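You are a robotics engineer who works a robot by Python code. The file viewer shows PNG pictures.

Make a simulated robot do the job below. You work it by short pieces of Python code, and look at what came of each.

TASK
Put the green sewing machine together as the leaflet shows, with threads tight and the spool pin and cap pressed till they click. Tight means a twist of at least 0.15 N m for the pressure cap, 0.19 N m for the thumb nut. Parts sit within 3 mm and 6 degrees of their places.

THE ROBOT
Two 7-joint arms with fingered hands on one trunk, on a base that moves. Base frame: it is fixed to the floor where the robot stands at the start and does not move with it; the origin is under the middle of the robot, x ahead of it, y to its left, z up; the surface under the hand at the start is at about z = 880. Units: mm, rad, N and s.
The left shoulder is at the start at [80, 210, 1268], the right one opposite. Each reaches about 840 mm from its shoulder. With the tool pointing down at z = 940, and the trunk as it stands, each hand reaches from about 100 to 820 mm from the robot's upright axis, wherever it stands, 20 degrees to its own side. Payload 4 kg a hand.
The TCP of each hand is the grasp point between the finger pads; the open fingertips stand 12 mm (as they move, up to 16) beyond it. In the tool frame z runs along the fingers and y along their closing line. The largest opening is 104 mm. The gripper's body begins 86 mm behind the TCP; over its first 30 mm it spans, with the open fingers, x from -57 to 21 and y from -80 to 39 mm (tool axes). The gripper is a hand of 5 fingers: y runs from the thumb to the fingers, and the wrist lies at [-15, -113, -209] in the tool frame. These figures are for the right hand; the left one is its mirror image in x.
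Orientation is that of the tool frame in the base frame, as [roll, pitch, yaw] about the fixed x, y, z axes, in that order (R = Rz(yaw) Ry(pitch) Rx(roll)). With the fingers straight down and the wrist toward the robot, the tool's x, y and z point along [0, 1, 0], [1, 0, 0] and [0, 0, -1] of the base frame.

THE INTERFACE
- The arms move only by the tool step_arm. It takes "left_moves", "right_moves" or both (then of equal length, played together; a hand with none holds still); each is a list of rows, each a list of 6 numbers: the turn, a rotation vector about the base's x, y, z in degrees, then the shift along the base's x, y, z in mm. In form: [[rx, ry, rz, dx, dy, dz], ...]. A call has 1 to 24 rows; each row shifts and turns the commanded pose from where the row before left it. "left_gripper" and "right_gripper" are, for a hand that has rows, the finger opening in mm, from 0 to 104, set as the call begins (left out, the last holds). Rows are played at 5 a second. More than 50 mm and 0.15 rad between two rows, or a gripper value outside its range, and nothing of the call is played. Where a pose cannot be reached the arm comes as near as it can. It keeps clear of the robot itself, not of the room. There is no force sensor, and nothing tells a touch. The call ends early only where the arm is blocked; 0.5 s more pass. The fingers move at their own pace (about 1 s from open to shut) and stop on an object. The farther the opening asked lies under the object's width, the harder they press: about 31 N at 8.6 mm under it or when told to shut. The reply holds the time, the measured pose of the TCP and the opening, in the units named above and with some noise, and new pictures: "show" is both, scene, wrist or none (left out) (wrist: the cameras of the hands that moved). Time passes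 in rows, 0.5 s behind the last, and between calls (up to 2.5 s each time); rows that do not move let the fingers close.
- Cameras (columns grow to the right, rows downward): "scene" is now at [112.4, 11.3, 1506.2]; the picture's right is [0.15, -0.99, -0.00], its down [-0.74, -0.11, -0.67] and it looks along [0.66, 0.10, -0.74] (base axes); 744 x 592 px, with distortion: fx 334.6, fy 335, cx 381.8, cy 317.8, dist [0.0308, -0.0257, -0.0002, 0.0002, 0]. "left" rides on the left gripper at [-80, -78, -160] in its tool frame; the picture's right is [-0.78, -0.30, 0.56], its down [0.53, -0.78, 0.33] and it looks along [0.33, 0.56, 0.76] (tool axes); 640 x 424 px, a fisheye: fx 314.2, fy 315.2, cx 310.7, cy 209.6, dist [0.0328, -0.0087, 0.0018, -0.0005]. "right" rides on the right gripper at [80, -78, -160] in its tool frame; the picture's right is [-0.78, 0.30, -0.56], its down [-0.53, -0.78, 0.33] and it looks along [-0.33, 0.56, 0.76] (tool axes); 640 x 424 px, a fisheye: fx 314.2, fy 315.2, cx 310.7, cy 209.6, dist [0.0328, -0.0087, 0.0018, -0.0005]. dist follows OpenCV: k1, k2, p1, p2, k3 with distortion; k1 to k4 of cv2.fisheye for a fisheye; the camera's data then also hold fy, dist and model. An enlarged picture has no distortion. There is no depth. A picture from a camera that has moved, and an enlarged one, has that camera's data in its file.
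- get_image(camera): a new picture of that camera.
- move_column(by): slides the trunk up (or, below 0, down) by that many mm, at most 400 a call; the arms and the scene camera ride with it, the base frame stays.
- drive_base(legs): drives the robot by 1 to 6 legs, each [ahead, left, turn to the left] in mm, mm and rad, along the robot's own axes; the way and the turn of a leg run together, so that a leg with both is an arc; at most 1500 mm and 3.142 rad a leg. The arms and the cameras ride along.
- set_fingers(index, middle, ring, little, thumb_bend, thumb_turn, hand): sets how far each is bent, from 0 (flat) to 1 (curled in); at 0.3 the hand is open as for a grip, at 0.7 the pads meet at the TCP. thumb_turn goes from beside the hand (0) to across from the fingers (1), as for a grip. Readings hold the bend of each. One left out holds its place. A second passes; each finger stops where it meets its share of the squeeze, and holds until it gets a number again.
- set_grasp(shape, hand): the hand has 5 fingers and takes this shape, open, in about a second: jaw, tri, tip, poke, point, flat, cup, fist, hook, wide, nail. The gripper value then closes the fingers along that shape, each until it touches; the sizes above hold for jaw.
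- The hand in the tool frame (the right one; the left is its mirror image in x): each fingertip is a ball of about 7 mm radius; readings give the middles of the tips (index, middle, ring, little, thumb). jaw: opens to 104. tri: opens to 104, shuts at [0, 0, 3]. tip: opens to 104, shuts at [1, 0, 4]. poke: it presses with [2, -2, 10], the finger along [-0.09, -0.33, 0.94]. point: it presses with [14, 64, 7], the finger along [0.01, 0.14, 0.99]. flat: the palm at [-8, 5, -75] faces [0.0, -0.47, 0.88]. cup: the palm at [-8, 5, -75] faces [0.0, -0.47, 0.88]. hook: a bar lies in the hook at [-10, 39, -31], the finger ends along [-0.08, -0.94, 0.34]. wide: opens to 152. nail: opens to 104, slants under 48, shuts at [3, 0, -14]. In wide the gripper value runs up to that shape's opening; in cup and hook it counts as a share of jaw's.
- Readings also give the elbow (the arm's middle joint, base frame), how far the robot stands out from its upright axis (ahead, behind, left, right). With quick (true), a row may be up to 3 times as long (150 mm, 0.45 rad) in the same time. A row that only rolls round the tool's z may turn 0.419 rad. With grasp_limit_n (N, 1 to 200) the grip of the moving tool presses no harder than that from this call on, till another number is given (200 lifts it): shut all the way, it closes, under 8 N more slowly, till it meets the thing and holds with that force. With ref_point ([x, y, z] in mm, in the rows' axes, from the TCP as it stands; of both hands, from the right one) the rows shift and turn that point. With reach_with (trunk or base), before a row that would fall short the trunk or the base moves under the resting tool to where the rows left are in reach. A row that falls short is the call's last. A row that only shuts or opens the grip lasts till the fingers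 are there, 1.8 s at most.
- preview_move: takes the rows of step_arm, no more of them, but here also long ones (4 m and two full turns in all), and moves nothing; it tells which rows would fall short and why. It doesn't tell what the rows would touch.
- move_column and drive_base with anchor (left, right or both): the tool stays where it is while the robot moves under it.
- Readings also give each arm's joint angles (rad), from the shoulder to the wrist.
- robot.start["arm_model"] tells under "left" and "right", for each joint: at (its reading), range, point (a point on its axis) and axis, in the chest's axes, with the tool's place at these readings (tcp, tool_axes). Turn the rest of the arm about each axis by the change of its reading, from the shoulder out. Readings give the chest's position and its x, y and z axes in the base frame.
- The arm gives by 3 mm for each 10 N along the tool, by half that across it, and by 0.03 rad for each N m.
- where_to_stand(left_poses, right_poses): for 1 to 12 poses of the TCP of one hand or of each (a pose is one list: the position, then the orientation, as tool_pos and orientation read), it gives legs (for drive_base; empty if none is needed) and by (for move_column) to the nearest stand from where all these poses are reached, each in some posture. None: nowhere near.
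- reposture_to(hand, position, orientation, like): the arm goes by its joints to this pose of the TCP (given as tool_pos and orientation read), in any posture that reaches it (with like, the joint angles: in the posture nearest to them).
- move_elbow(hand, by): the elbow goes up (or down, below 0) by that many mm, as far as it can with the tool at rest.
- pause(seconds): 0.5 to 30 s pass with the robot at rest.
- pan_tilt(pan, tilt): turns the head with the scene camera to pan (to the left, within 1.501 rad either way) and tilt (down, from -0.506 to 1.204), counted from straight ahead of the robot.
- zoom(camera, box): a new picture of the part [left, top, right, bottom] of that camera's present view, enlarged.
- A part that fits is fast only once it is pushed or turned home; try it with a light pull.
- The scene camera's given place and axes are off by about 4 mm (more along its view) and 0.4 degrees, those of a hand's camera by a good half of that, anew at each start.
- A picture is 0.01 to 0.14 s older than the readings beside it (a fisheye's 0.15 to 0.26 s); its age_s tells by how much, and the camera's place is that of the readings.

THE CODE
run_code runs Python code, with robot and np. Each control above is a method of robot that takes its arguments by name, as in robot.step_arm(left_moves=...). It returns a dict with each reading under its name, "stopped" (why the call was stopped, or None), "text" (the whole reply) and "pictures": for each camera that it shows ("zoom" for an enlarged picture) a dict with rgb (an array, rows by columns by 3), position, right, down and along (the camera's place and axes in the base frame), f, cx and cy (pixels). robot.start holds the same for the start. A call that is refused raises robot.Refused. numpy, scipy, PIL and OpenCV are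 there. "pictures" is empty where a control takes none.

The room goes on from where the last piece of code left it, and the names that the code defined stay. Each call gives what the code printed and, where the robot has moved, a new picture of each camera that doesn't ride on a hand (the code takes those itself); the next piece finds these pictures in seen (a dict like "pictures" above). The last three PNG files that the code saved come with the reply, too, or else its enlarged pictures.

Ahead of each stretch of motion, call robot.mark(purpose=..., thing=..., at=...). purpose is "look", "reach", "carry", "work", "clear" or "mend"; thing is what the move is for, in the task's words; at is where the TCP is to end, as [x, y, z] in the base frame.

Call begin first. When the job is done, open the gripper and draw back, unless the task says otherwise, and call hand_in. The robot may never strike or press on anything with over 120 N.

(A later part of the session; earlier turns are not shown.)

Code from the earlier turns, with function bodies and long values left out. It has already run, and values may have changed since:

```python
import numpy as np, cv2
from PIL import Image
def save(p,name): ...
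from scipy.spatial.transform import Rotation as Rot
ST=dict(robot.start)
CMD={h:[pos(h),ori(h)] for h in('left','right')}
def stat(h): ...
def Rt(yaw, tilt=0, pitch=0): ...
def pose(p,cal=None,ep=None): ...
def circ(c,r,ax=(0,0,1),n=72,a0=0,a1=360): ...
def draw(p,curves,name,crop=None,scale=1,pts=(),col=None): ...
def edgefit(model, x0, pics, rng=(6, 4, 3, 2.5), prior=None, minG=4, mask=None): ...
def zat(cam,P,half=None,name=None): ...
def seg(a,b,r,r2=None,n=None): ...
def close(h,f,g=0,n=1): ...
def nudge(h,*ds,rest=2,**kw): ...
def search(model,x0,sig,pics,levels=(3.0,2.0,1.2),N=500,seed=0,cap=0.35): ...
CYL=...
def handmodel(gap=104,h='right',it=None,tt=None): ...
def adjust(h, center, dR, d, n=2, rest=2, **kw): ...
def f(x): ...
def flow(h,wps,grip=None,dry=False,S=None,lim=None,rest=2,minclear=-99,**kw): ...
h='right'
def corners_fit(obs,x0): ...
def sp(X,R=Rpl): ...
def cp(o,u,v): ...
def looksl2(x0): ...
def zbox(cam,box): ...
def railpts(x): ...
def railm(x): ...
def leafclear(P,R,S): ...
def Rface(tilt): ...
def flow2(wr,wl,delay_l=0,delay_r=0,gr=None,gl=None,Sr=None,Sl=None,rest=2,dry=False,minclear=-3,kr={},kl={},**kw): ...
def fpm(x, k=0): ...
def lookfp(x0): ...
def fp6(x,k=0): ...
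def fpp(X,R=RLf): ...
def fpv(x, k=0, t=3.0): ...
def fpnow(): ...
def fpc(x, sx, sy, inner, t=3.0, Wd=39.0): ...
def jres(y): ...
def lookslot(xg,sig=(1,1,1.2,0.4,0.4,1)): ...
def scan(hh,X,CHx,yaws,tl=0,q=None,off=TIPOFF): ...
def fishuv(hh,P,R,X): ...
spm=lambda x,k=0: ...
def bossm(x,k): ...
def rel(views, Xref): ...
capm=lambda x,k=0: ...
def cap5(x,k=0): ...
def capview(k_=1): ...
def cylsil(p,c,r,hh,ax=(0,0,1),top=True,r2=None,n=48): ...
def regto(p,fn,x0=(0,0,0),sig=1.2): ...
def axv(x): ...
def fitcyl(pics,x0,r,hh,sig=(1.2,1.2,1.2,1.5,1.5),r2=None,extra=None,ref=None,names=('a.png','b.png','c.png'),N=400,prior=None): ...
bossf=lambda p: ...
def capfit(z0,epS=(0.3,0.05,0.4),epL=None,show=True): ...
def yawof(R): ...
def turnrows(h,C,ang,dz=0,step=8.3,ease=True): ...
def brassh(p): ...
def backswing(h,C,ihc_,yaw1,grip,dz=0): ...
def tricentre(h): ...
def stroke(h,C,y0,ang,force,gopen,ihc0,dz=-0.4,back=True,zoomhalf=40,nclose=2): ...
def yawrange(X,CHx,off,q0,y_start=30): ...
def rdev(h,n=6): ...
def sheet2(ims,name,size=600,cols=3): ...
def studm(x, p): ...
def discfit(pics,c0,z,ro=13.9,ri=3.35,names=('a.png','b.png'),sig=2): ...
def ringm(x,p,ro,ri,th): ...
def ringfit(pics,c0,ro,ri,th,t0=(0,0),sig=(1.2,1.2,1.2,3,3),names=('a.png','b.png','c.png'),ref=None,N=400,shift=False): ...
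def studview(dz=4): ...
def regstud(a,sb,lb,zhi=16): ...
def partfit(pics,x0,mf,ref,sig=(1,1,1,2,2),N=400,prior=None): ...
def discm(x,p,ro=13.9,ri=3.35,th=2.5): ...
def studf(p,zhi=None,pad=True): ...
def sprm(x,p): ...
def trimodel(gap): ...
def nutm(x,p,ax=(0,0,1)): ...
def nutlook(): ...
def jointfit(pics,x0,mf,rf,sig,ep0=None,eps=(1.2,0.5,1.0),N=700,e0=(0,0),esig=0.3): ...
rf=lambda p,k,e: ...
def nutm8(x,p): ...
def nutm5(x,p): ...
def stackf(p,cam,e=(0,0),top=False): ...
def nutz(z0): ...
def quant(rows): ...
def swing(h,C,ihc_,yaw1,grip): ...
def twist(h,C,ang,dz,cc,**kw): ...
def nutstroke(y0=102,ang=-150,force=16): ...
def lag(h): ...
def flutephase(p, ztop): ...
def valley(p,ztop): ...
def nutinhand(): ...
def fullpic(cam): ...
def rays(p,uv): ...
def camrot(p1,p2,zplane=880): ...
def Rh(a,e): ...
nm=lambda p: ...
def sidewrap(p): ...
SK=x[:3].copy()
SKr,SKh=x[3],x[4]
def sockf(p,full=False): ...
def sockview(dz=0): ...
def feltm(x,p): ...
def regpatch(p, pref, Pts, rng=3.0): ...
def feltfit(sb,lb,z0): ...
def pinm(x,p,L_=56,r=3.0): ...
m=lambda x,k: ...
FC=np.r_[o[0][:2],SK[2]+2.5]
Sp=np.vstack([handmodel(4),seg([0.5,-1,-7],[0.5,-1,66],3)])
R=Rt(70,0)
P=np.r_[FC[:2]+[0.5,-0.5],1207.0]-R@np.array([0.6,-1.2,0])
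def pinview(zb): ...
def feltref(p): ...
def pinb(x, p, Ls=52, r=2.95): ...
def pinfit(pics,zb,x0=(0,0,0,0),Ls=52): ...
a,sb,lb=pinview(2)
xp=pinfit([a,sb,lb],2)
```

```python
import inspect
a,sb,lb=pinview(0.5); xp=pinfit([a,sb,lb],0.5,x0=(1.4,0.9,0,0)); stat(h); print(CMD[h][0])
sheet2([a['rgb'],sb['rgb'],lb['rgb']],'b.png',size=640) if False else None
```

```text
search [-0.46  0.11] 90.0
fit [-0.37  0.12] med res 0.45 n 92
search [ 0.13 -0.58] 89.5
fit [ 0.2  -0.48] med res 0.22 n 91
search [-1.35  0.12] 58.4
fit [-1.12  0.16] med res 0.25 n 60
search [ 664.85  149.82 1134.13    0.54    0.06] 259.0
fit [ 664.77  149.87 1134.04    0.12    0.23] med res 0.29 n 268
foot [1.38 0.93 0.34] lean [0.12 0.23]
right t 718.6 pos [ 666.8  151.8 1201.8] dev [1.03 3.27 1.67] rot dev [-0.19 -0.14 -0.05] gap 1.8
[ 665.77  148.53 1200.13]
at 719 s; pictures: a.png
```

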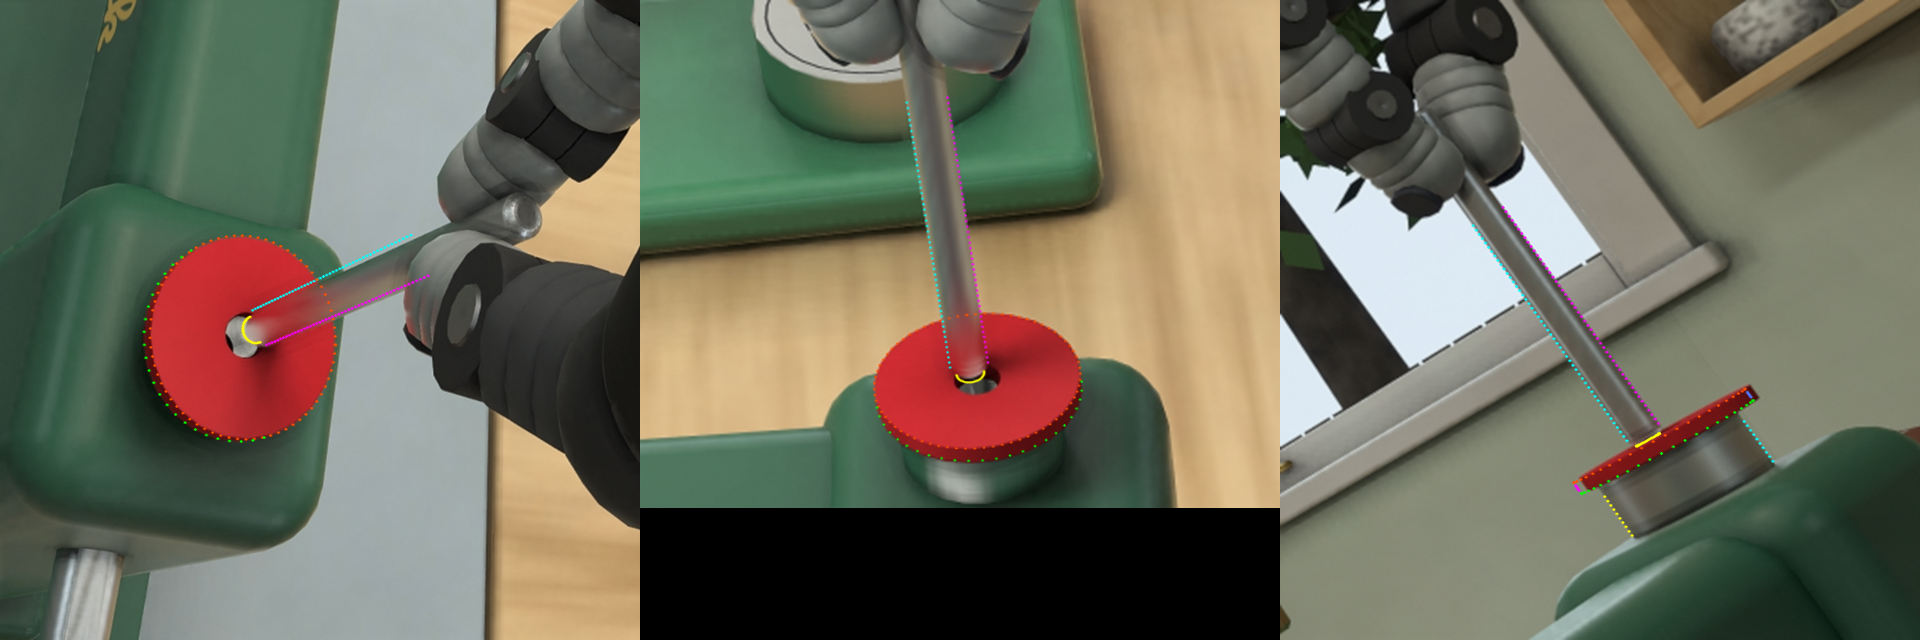

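```python
robot.mark(purpose='carry',thing='spool pin',at=[665.3,150.9,1190])
nudge(h,(-1.45,-0.7,0.3),rest=3)
a,sb,lb=pinview(0.5); xp=pinfit([a,sb,lb],0.6,x0=(0,0.2,0,0))
```

```text
right t 719.5 pos [ 664.6  149.  1201.7] dev [0.28 1.17 1.27] rot dev [-0.19 -0.14 -0.05] gap 1.8
search [-0.5  -0.59] 89.2
fit [-0.48 -0.55] med res 0.31 n 92
search [ 0.06 -0.44] 89.1
fit [ 0.16 -0.4 ] med res 0.21 n 89
search [-1.08  0.16] 58.4
fit [-0.95  0.17] med res 0.25 n 60
search [ 663.83  148.24 1134.49    0.1     0.17] 251.3
fit [ 663.74  148.1  1134.27    0.08   -0.03] med res 0.29 n 287
foot [ 0.34 -0.84  0.56] lean [ 0.08 -0.03]
at 720 s; pictures: scene, a.png
```

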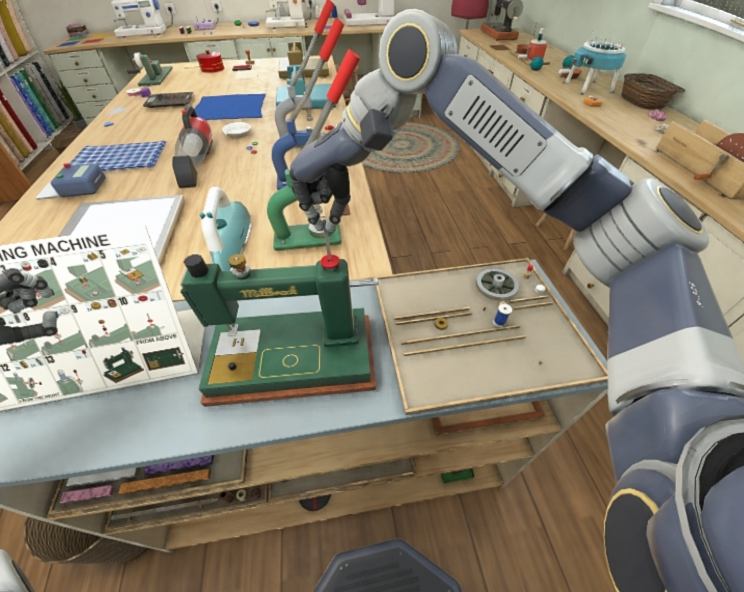

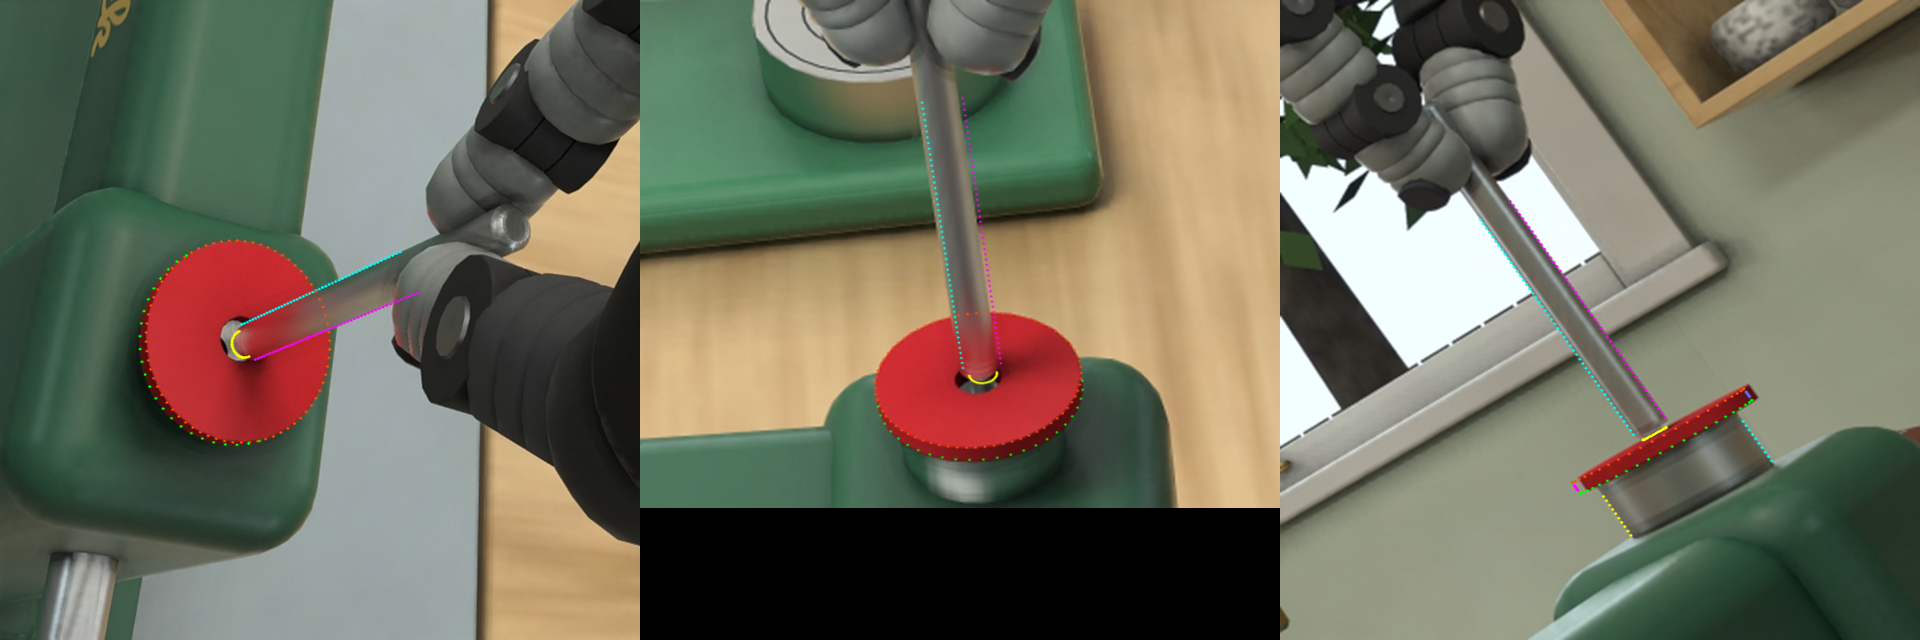

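```python
nudge(h,(-0.3,0.9,-0.2),(0,0,-2.0),rest=3)
a,sb,lb=pinview(0.5); xp=pinfit([a,sb,lb],-1.5,x0=(0,0,0,0))
```

```text
right t 720.6 pos [ 665.   149.4 1199.5] dev [0.98 0.67 1.27] rot dev [-0.19 -0.14 -0.05] gap 1.8
search [-0.3  -0.62] 89.7
fit [-0.21 -0.54] med res 0.26 n 91
search [ 0.18 -0.34] 88.5
fit [ 0.26 -0.22] med res 0.28 n 89
search [-1.46  0.25] 62.0
fit [-1.15  0.21] med res 0.33 n 63
search [ 662.75  148.28 1133.05    0.6     0.21] 273.8
fit [ 662.7   148.39 1133.26    0.27    0.13] med res 0.29 n 292
foot [-0.69 -0.56 -0.44] lean [0.27 0.13]
at 721 s; pictures: scene, a.png
```

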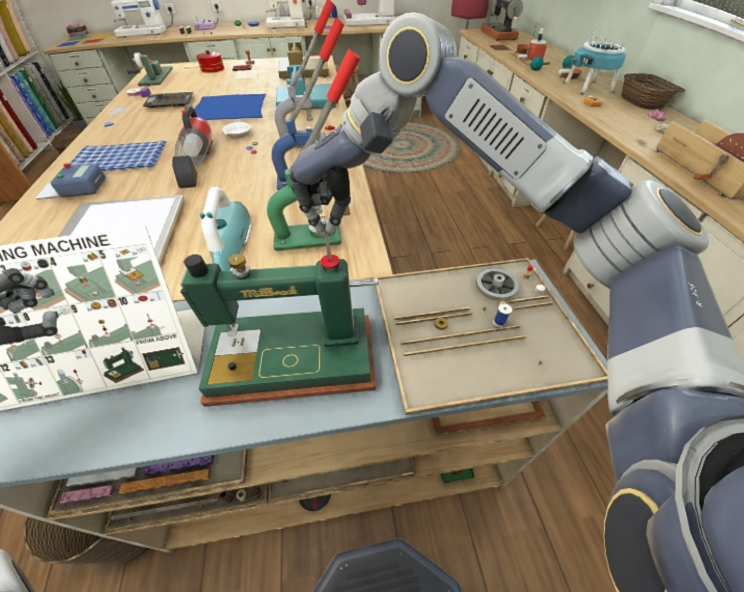

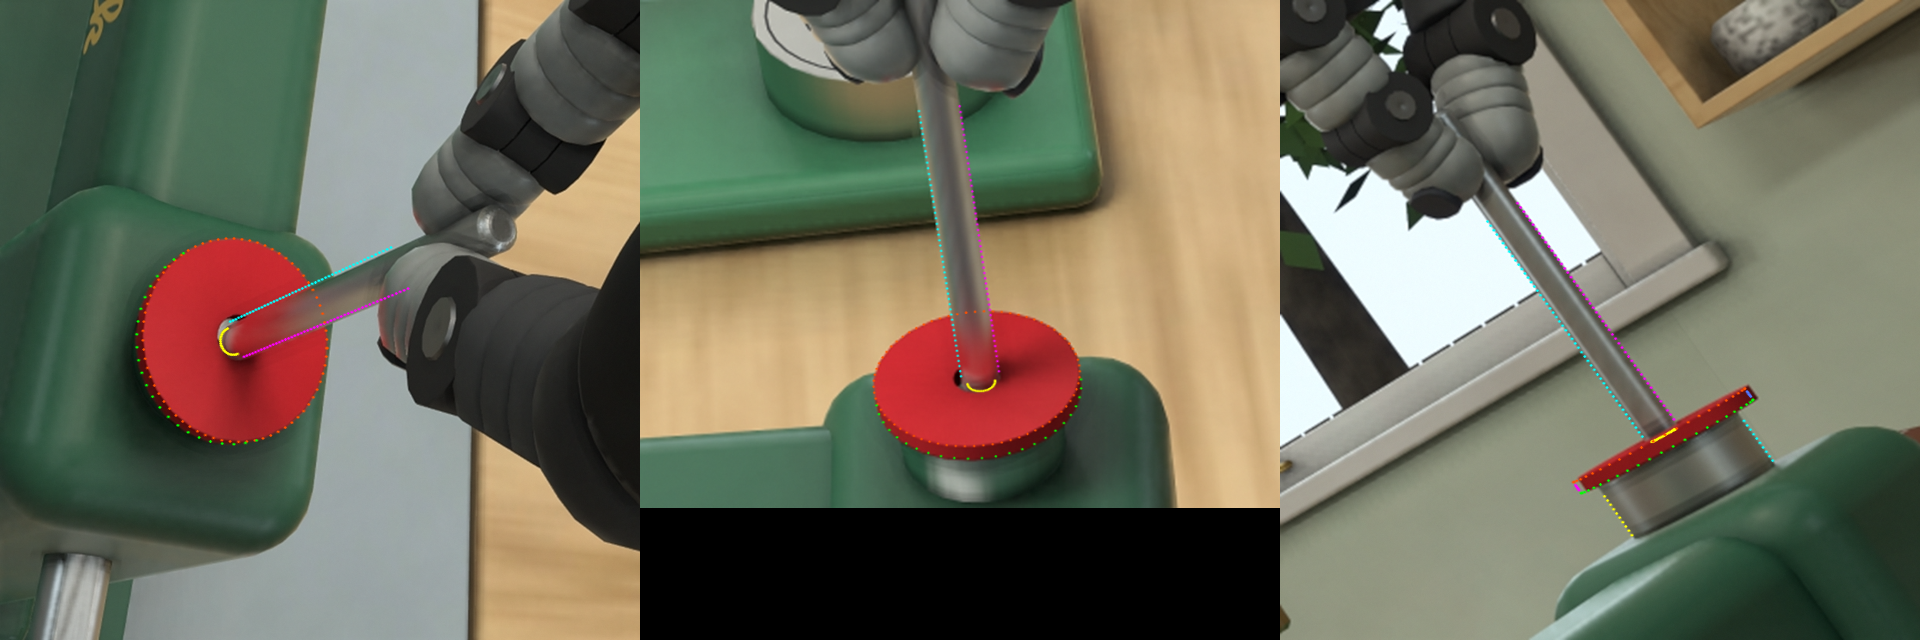

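```python
nudge(h,(0.5,1.1,0),(0,0,-2.0),(0,0,-2.0),rest=3)
a,sb,lb=pinview(-2); xp=pinfit([a,sb,lb],-3,x0=(0,0.4,0,0)); print(ST['right_fingertips'][0],ST['right_fingertips'][4])
```

```text
right t 721.9 pos [ 665.2  150.8 1196.1] dev [0.68 0.97 1.87] rot dev [-0.19 -0.14 -0.05] gap 1.8
search [1.09 0.99] 89.4
fit [0.98 0.97] med res 0.28 n 92
search [1.04 0.01] 89.4
fit [1.09 0.09] med res 0.23 n 91
search [-0.92  0.13] 67.7
fit [-1.    0.14] med res 0.31 n 76
search [ 663.66  148.98 1133.5     0.68    0.79] 293.4
fit [ 663.68  149.01 1133.83    0.4     0.72] med res 0.28 n 344
foot [0.29 0.07 0.12] lean [0.4  0.72]
[0.5, 7.3, 3.9] [0.3, -9.3, 2.1]
at 722 s; pictures: scene, a.png
```

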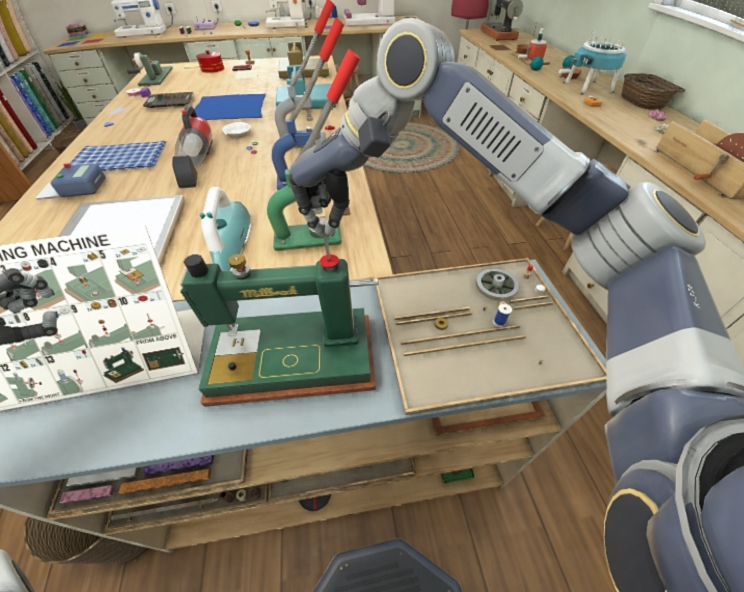

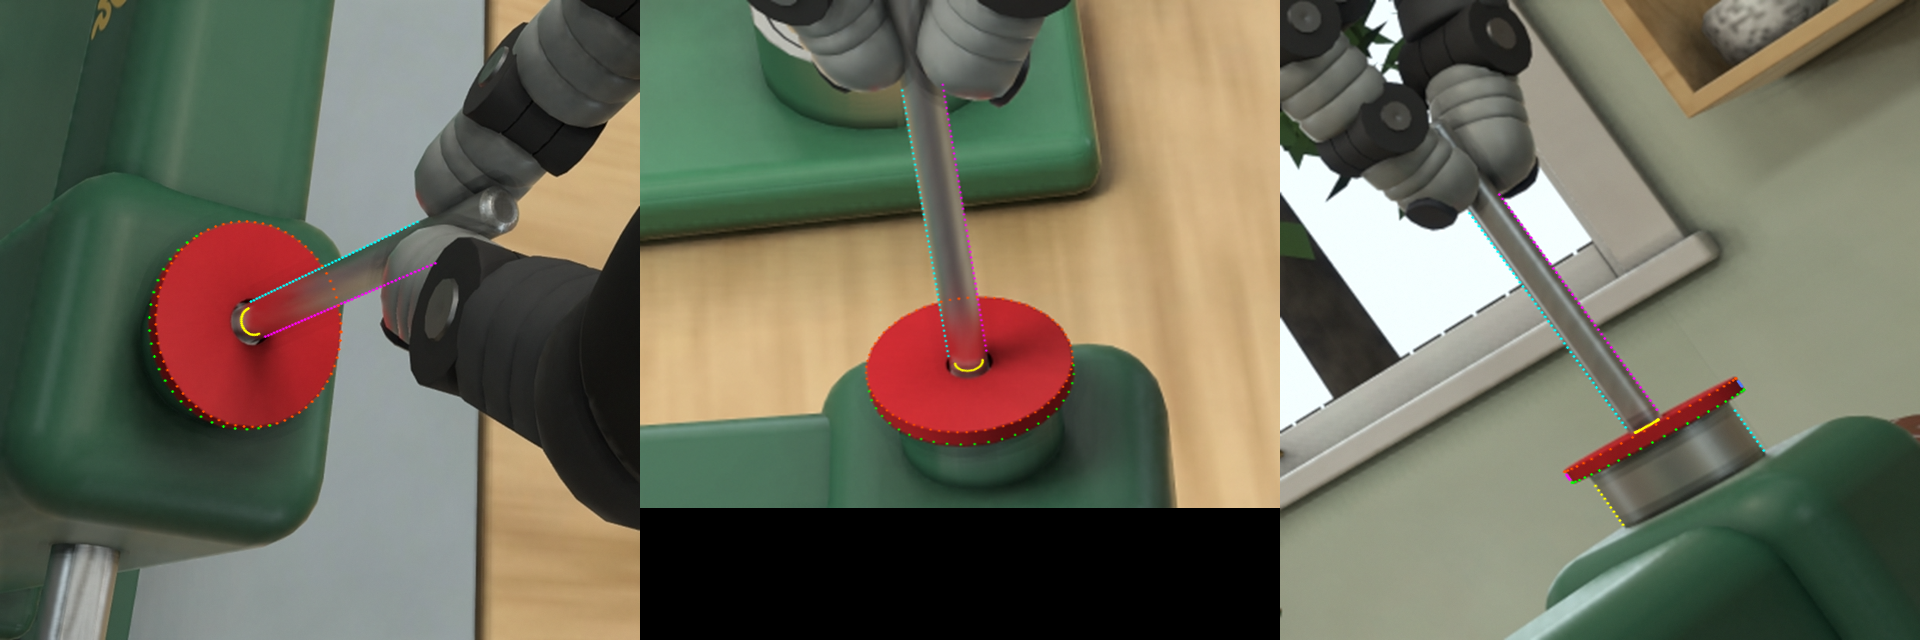

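```python
a2,sb2,lb2=zat('right',FC+[0,0,0],half=22),zat('scene',FC+[0,0,0],half=11),zat('left',FC+[0,0,0],half=12)
sheet2([Image.fromarray(p['rgb']) if False else p['rgb'] for p in (a2,sb2,lb2)],'b.png',size=640) if False else None
```

```text
at 722 s; pictures: 1951_zoom.png, 1953_zoom.png, 1955_zoom.png
```

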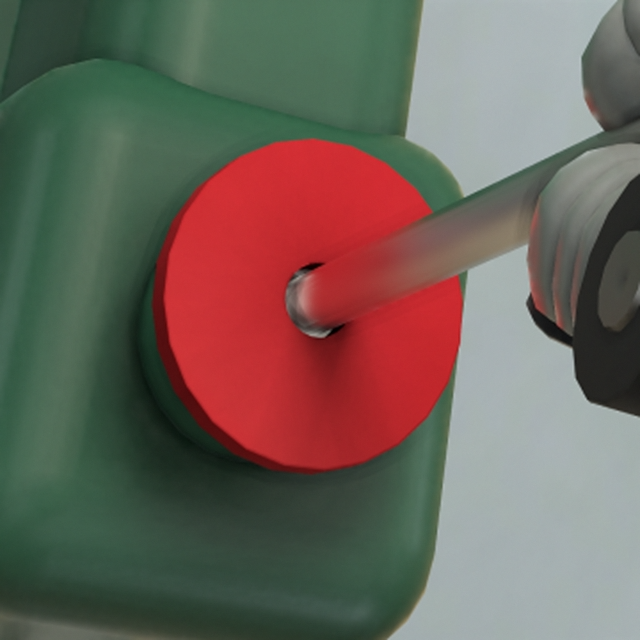

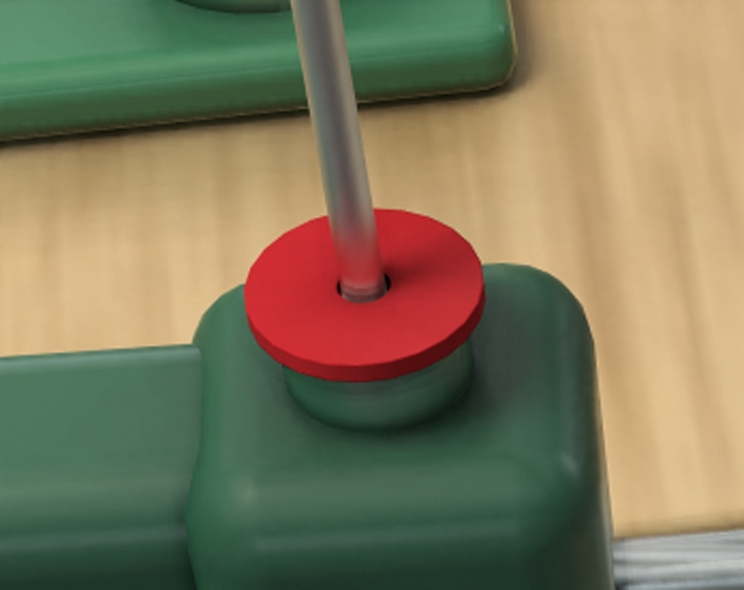

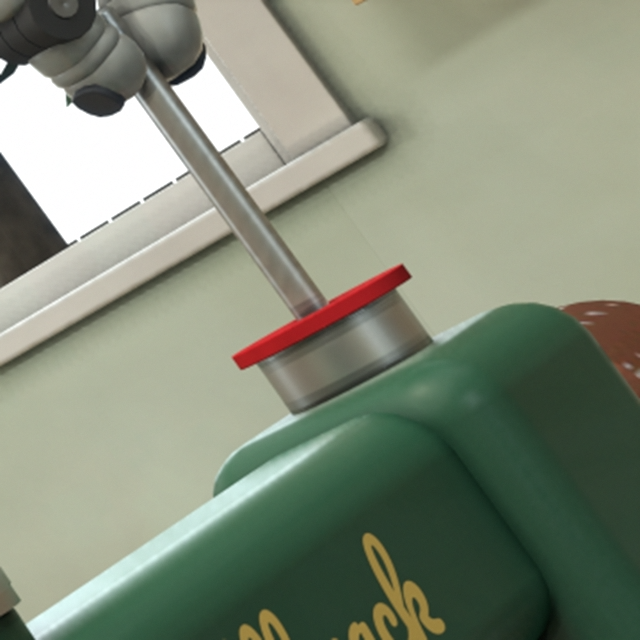

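```python
a,sb,lb=zat('right',FC+[0,0,36],half=70),zat('scene',FC+[0,0,36],half=34),zat('left',FC+[0,0,36],half=32)
for p_,s_ in zip((a,sb,lb),(2.0,0.9,2.0)): regto(p_,feltref,sig=s_)
def rul(p): 
    return [np.array([FC+[0.3+0.005*z,0.1+0.012*z,z] for z in range(0,80,5)]),circ(FC+[0.65,0.95,69],2.95,n=20)]+feltref(p)
sheet2([draw(p_,rul(p_),None) for p_ in (a,sb,lb)],'a.png',size=640)
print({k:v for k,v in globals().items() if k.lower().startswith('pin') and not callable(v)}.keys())
```

```text
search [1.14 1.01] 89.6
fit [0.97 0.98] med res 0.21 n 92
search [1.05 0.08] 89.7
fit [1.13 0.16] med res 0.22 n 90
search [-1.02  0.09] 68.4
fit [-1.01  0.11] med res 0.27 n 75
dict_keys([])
at 722 s; pictures: a.png
```

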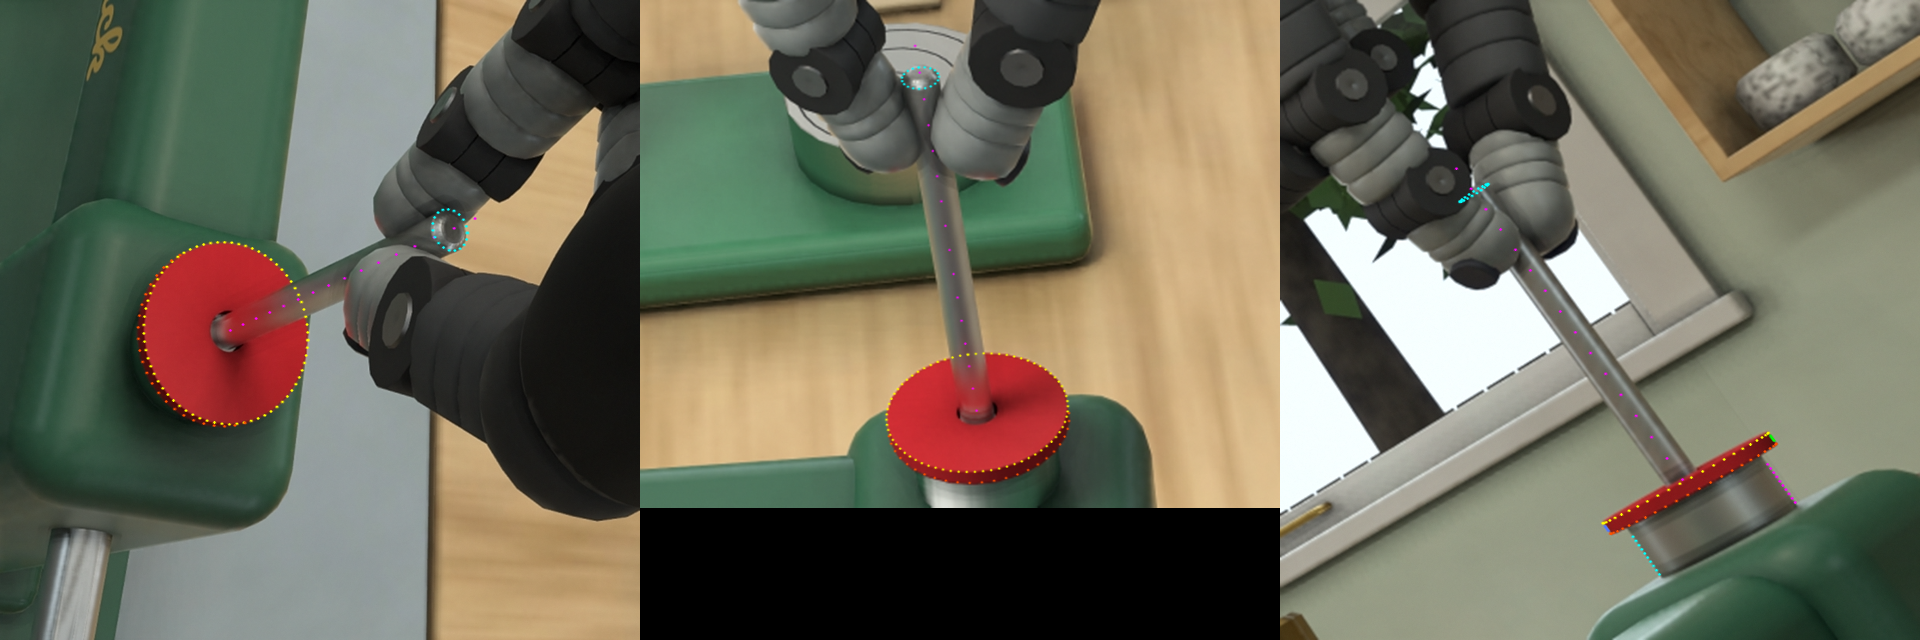

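```python
def pintop(z0,show=True):
    a,sb,lb=zat('right',FC+[0,0,z0/2],half=70),zat('scene',FC+[0,0,z0/2],half=34),zat('left',FC+[0,0,z0/2],half=32)
    for p_,s_ in zip((a,sb,lb),(2.0,0.9,2.0)): regto(p_,feltref,sig=s_)
    def rul(p): return [np.array([FC+[0,0,z] for z in range(0,80,5)]),circ(FC+[0,0,z0],2.95,n=20)]+feltref(p)
    sheet2([draw(p_,rul(p_),None) for p_ in (a,sb,lb)],'a.png',size=640); return a,sb,lb
robot.mark(purpose='work',thing='spool pin',at=[665,150.5,1187])
nudge(h,(0,-0.2,-2.5),(0,-0.2,-2.5),(0,0,-2),rest=3)
P1=pintop(62.4); print(ST['right_fingertips'][0],ST['right_fingertips'][4])
```

```text
right t 723.2 pos [ 664.7  149.9 1187.6] dev [0.18 0.47 0.37] rot dev [-0.19 -0.14 -0.05] gap 1.8
search [-0.15  1.77] 89.8
fit [-0.16  1.8 ] med res 0.24 n 92
search [0.5  0.03] 89.6
fit [0.55 0.13] med res 0.23 n 90
search [-1.01  0.21] 68.1
fit [-1.02  0.22] med res 0.26 n 74
[0.5, 7.3, 3.9] [0.3, -9.3, 2.1]
at 723 s; pictures: scene, a.png
```

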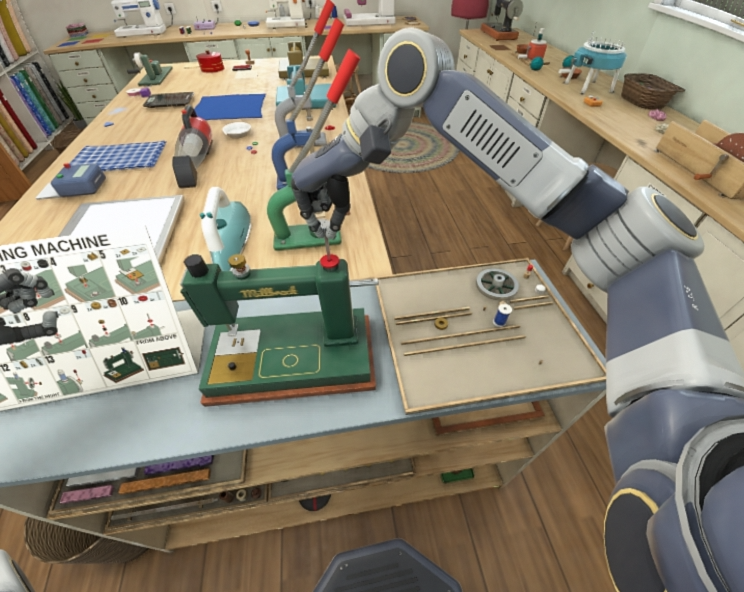

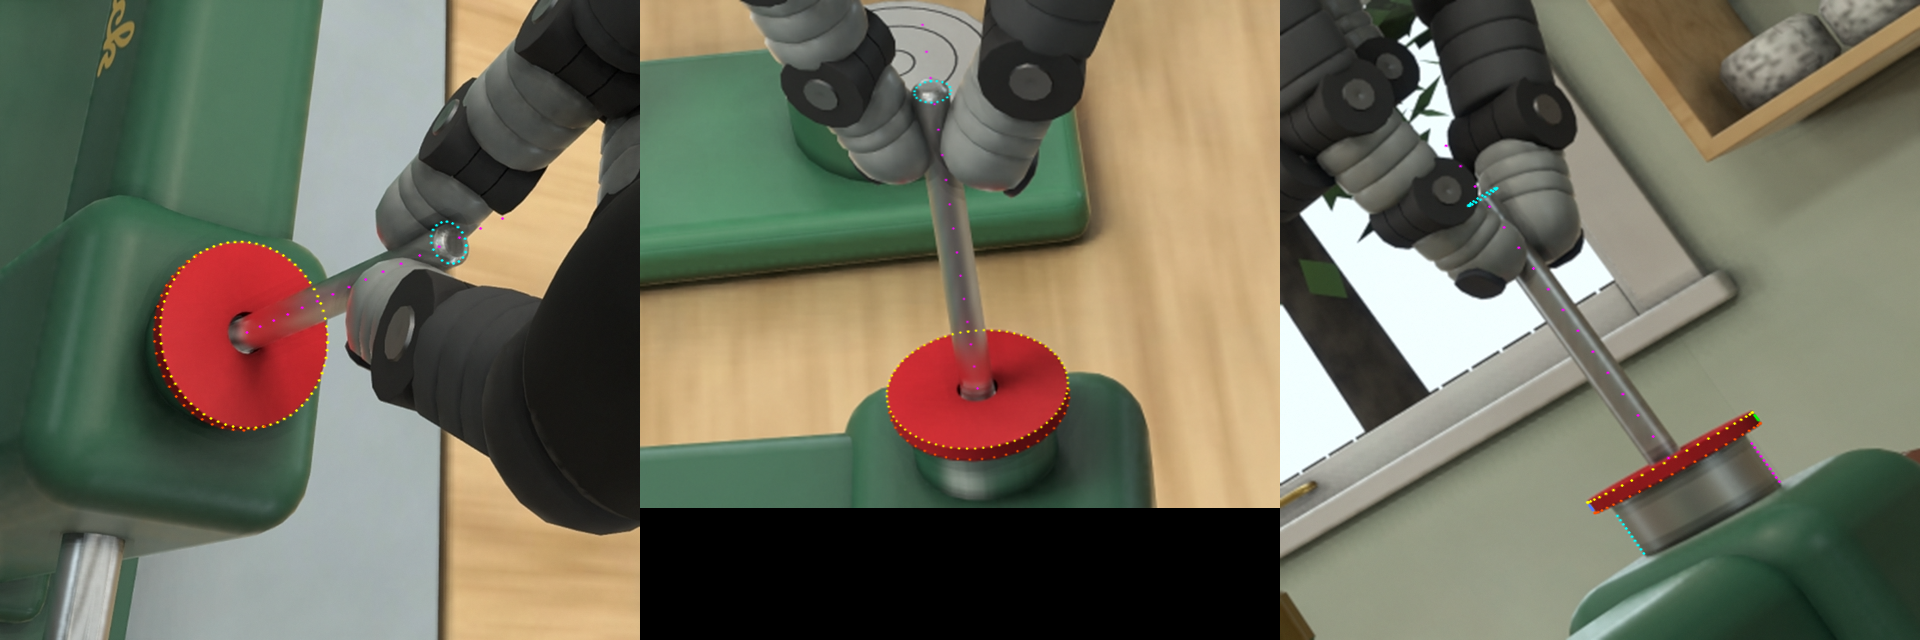

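```python
close(h,22,n=2)
nudge(h,(0,0,-2.5),(0,0,-2.5),(0,0,-2),rest=3)
P2=pintop(59.5); print(ST['right_fingertips'][0],ST['right_fingertips'][4])
```

```text
right t 723.9 pos [ 664.7  150.  1187.6] dev [0.18 0.57 0.37] rot dev [-0.19 -0.14 -0.05] gap 0.7
tips [0.9, 6.1, 3.2] [0.3, -8.6, 2.2] mid [ 663.71  149.17 1184.85]
right t 725.2 pos [ 664.8  150.6 1185.9] dev [0.28 1.17 5.67] rot dev [ 0.15 -0.21 -0.29] gap 0.6
search [-0.02  1.33] 89.7
fit [-0.01  1.33] med res 0.49 n 92
search [0.7 0.1] 89.6
fit [0.71 0.17] med res 0.25 n 91
search [-0.88  0.26] 67.1
fit [-1.    0.23] med res 0.36 n 73
[0.9, 6.1, 3.2] [0.3, -8.6, 2.2]
at 725 s; pictures: scene, a.png
```

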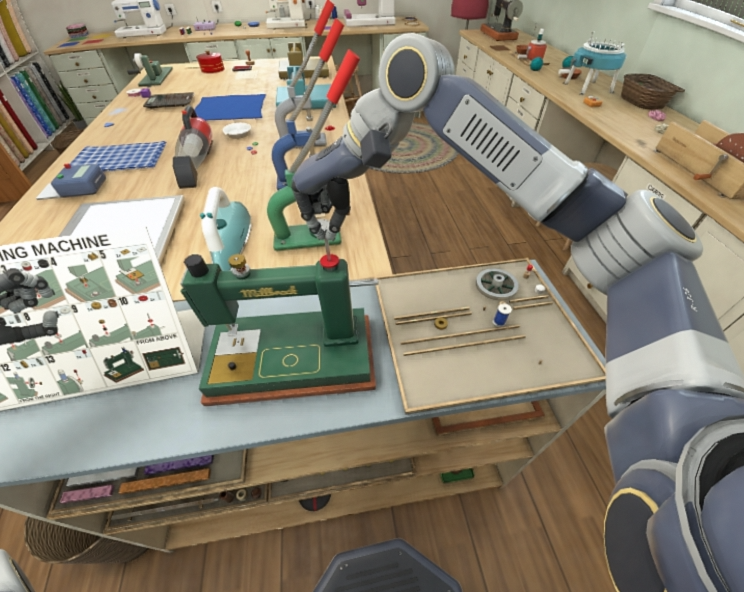

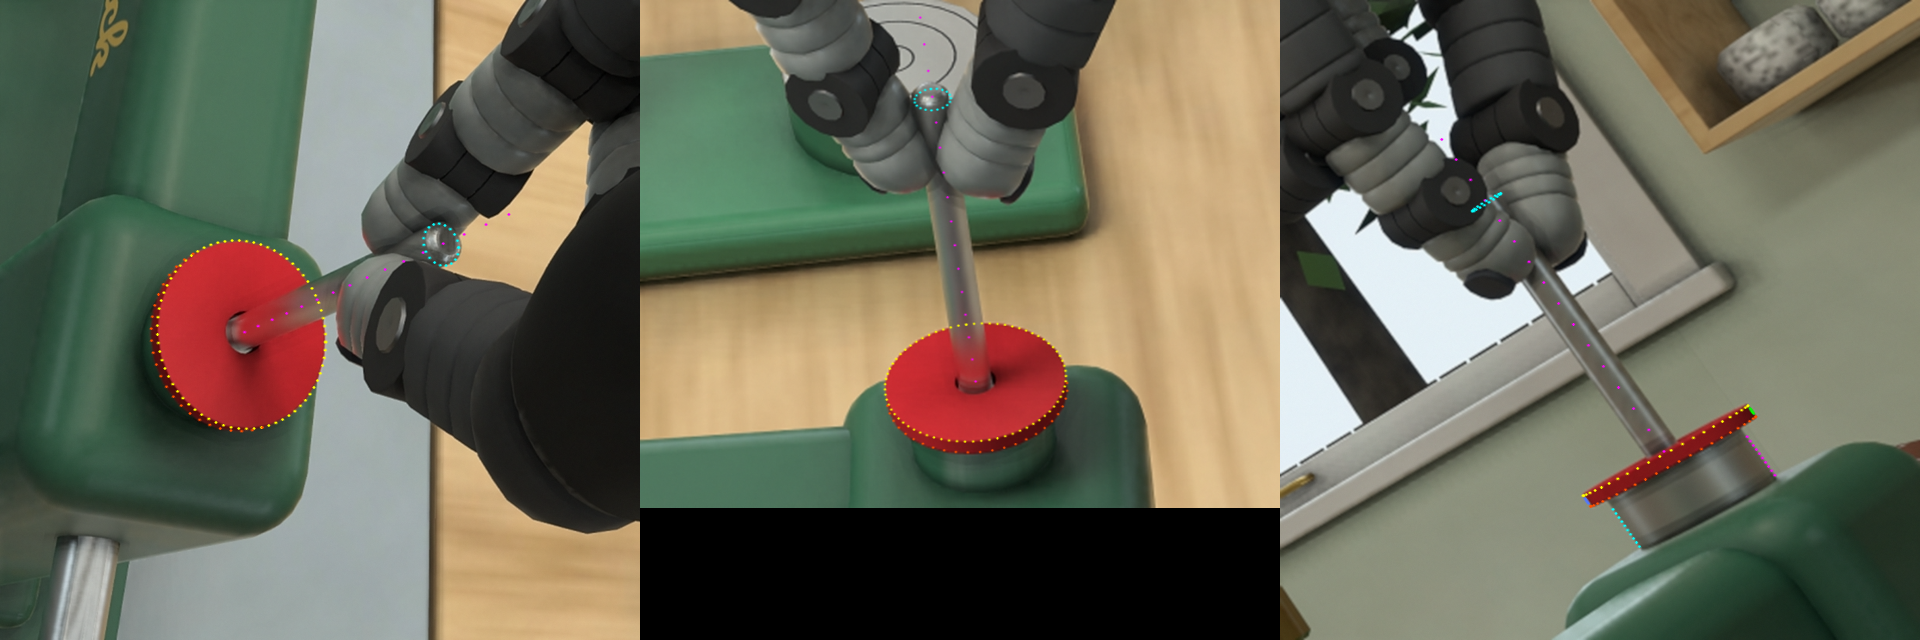

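```python
def topfit(pics,z0):
    def m(x,k):
        p=pics[k]; c=FC+np.array(x[:3]); s=cylsil(p,c-[0,0,0.7],2.95,5,top=True)
        return [circ(c,2.3,n=24),s[0]]
    x=search(m,[0,0.3,z0],[0.6,0.6,1.0],pics[:2],N=300); x=edgefit(m,x,pics[:2],rng=(2,1.5)); return x
for P_,z0 in((P1,62.4),(P2,59.8)):
    print(topfit(P_,z0))
nudge(h,(0,0,-1.5),(0,0,-1.5),rest=3)
P3=pintop(59.5); print(topfit(P3,59.5)); print(ST['right_fingertips'][0],ST['right_fingertips'][4])
```

```text
search [ 0.9  -0.07 62.19] 82.5
fit [ 0.89 -0.07 62.43] med res 0.34 n 125
[ 0.89 -0.07 62.43]
search [ 0.83  2.26 58.97] 67.5
fit [ 0.93  2.27 58.84] med res 0.33 n 94
[ 0.93  2.27 58.84]
right t 726.3 pos [ 664.7  150.7 1185.5] dev [0.18 1.27 8.27] rot dev [ 0.19 -0.28 -0.23] gap 0.9
search [-0.59  0.59] 89.4
fit [-0.71  0.64] med res 0.4 n 92
search [0.48 0.03] 89.6
fit [0.56 0.11] med res 0.23 n 91
search [0.47 0.89] 67.5
fit [0.46 0.9 ] med res 0.26 n 75
search [-0.59 -0.27 61.38] 85.3
fit [-0.45 -0.19 61.41] med res 0.3 n 122
[-0.45 -0.19 61.41]
[0.9, 6.1, 3.2] [0.3, -8.6, 2.2]
at 726 s; pictures: scene, a.png
```

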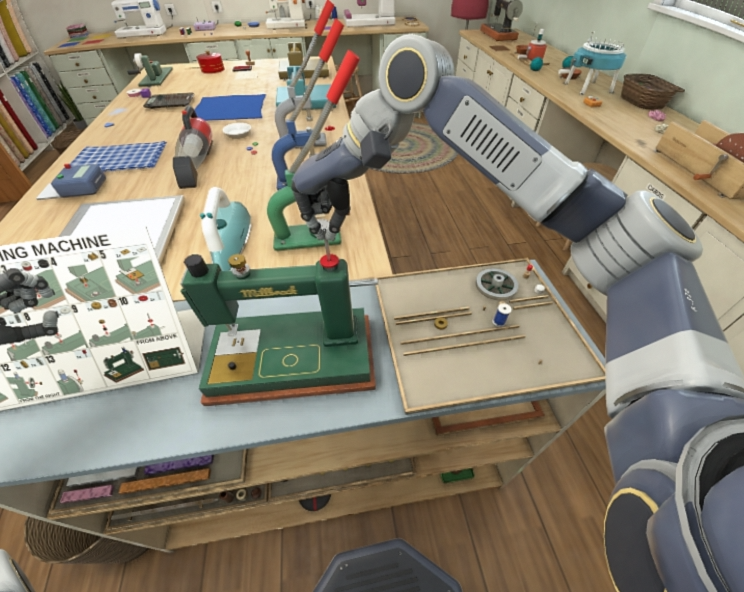

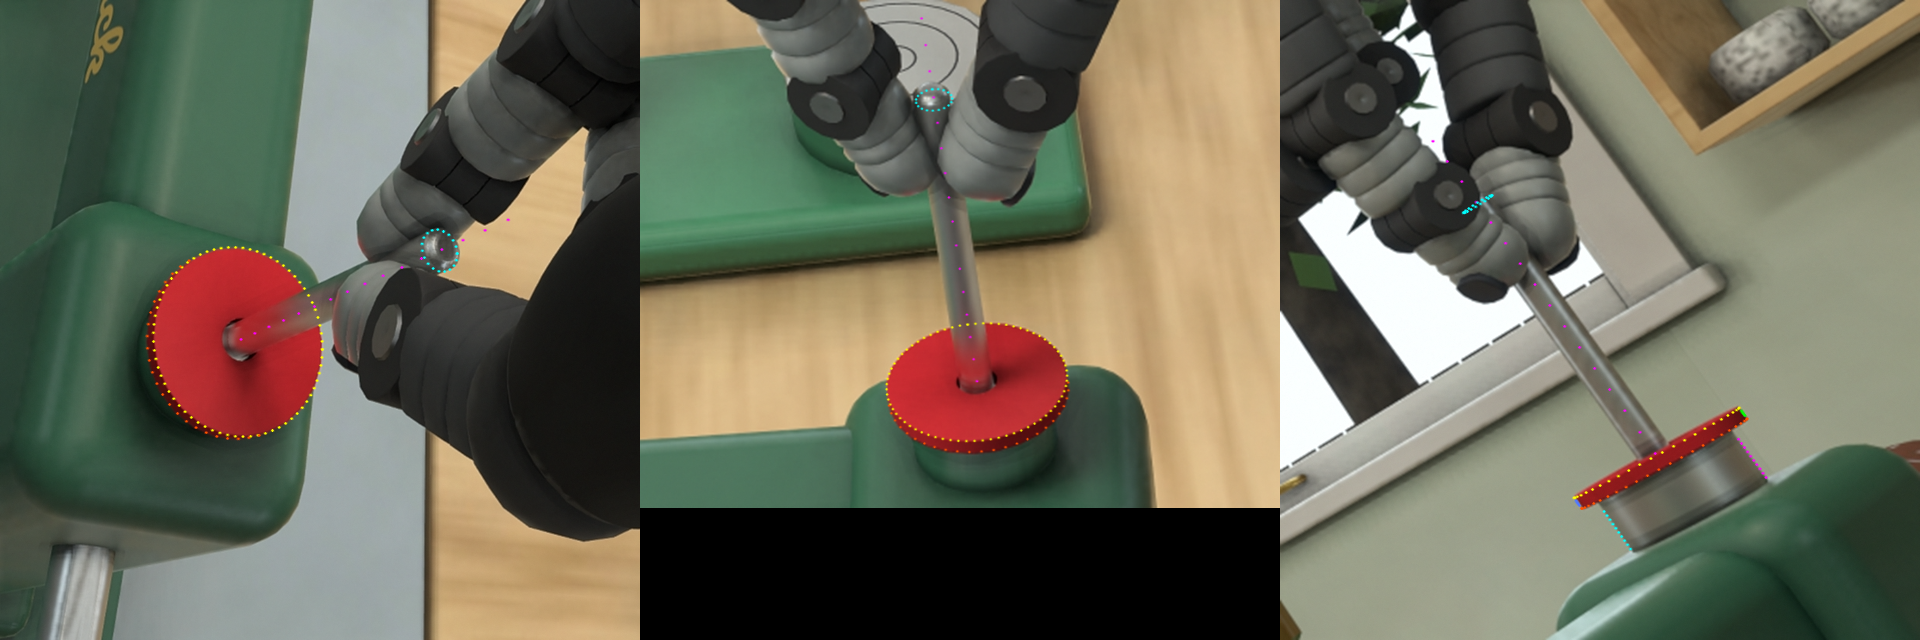

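```python
nudge(h,(0,0,4),(0,0,3.5),(0,0,1.5),(0,0,1.3),rest=3)
P4=pintop(59.5); print(ST['right_fingertips'][0],ST['right_fingertips'][4])
```

```text
right t 727.8 pos [ 664.   150.4 1187. ] dev [-0.52  0.97 -0.53] rot dev [-0.13  0.02 -0.05] gap 0.7
search [-0.35  0.86] 89.6
fit [-0.5   0.89] med res 0.33 n 92
search [0.7  0.12] 89.6
fit [0.74 0.21] med res 0.23 n 91
search [-1.53  0.62] 67.1
fit [-1.57  0.57] med res 0.37 n 75
[0.9, 6.1, 3.2] [0.3, -8.6, 2.2]
at 728 s; pictures: scene, a.png
```

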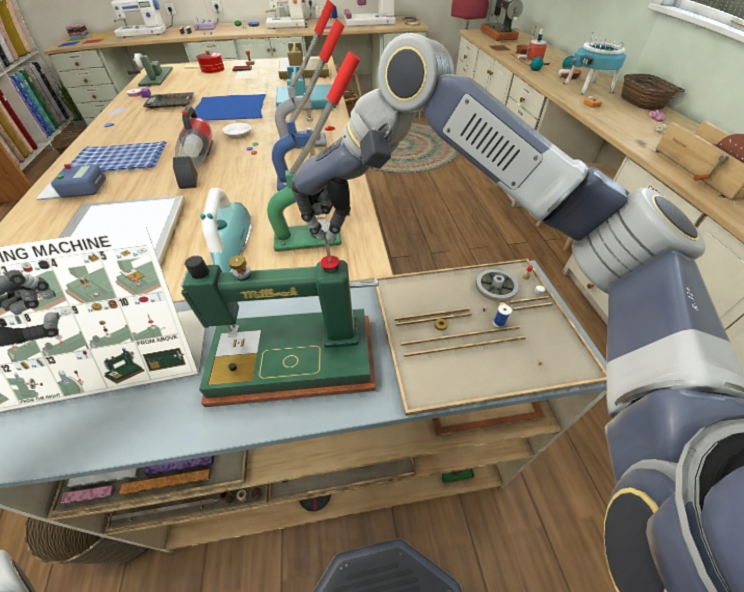

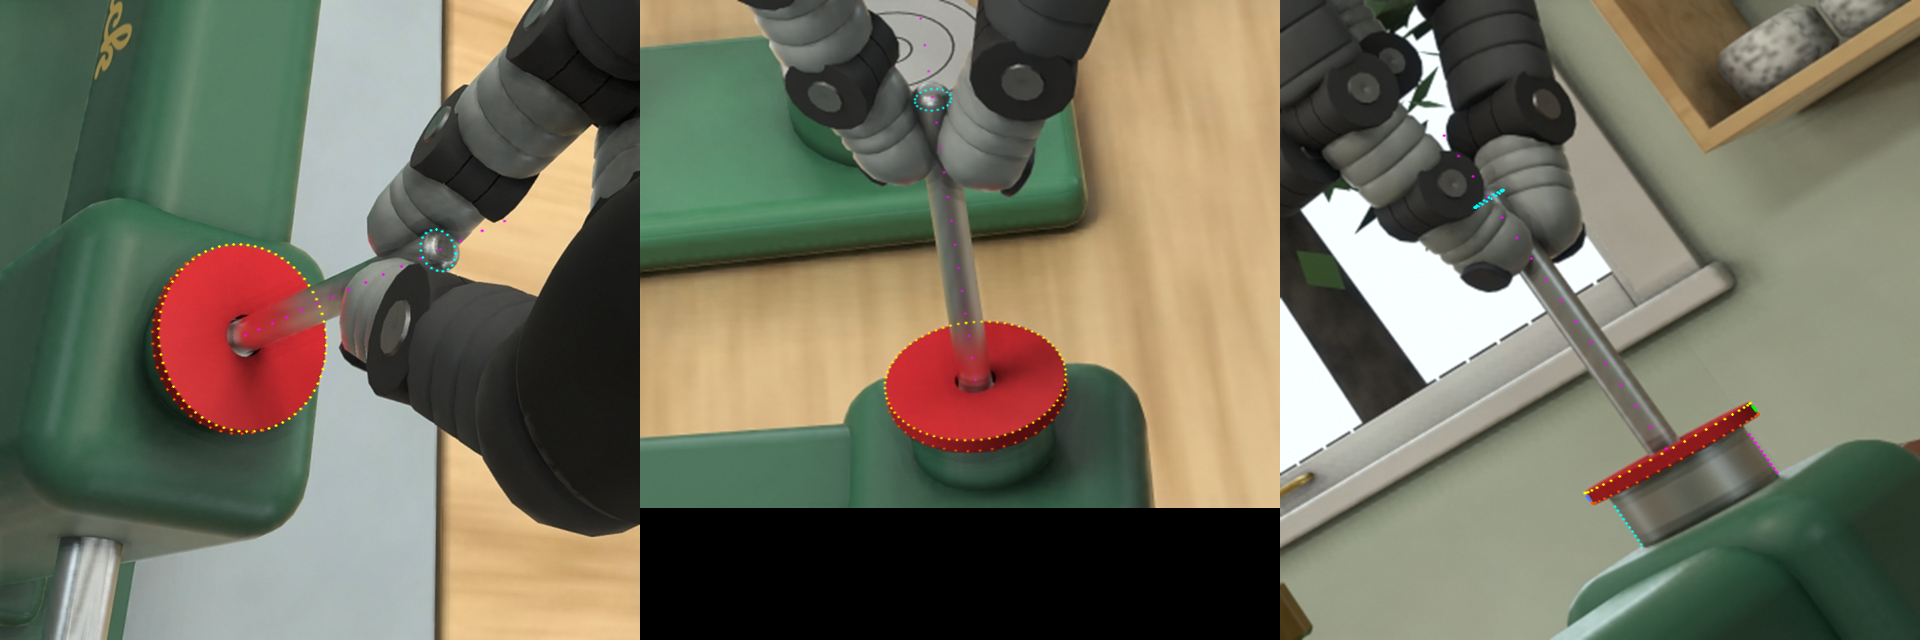

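```python
nudge(h,(0,0,1.6),rest=3)
P5=pintop(59.5); print(ST['right_fingertips'][0],ST['right_fingertips'][4])
```

```text
right t 728.9 pos [ 665.6  149.6 1191.5] dev [1.08 0.17 2.37] rot dev [-0.14 -0.16 -0.06] gap 0.6
search [-1.51  0.93] 89.6
fit [-1.55  0.95] med res 0.46 n 91
search [0.59 0.21] 89.6
fit [0.69 0.29] med res 0.35 n 91
search [-1.11  0.07] 67.0
fit [-1.12  0.08] med res 0.28 n 75
[0.9, 6.1, 3.2] [0.3, -8.6, 2.2]
at 729 s; pictures: scene, a.png
```

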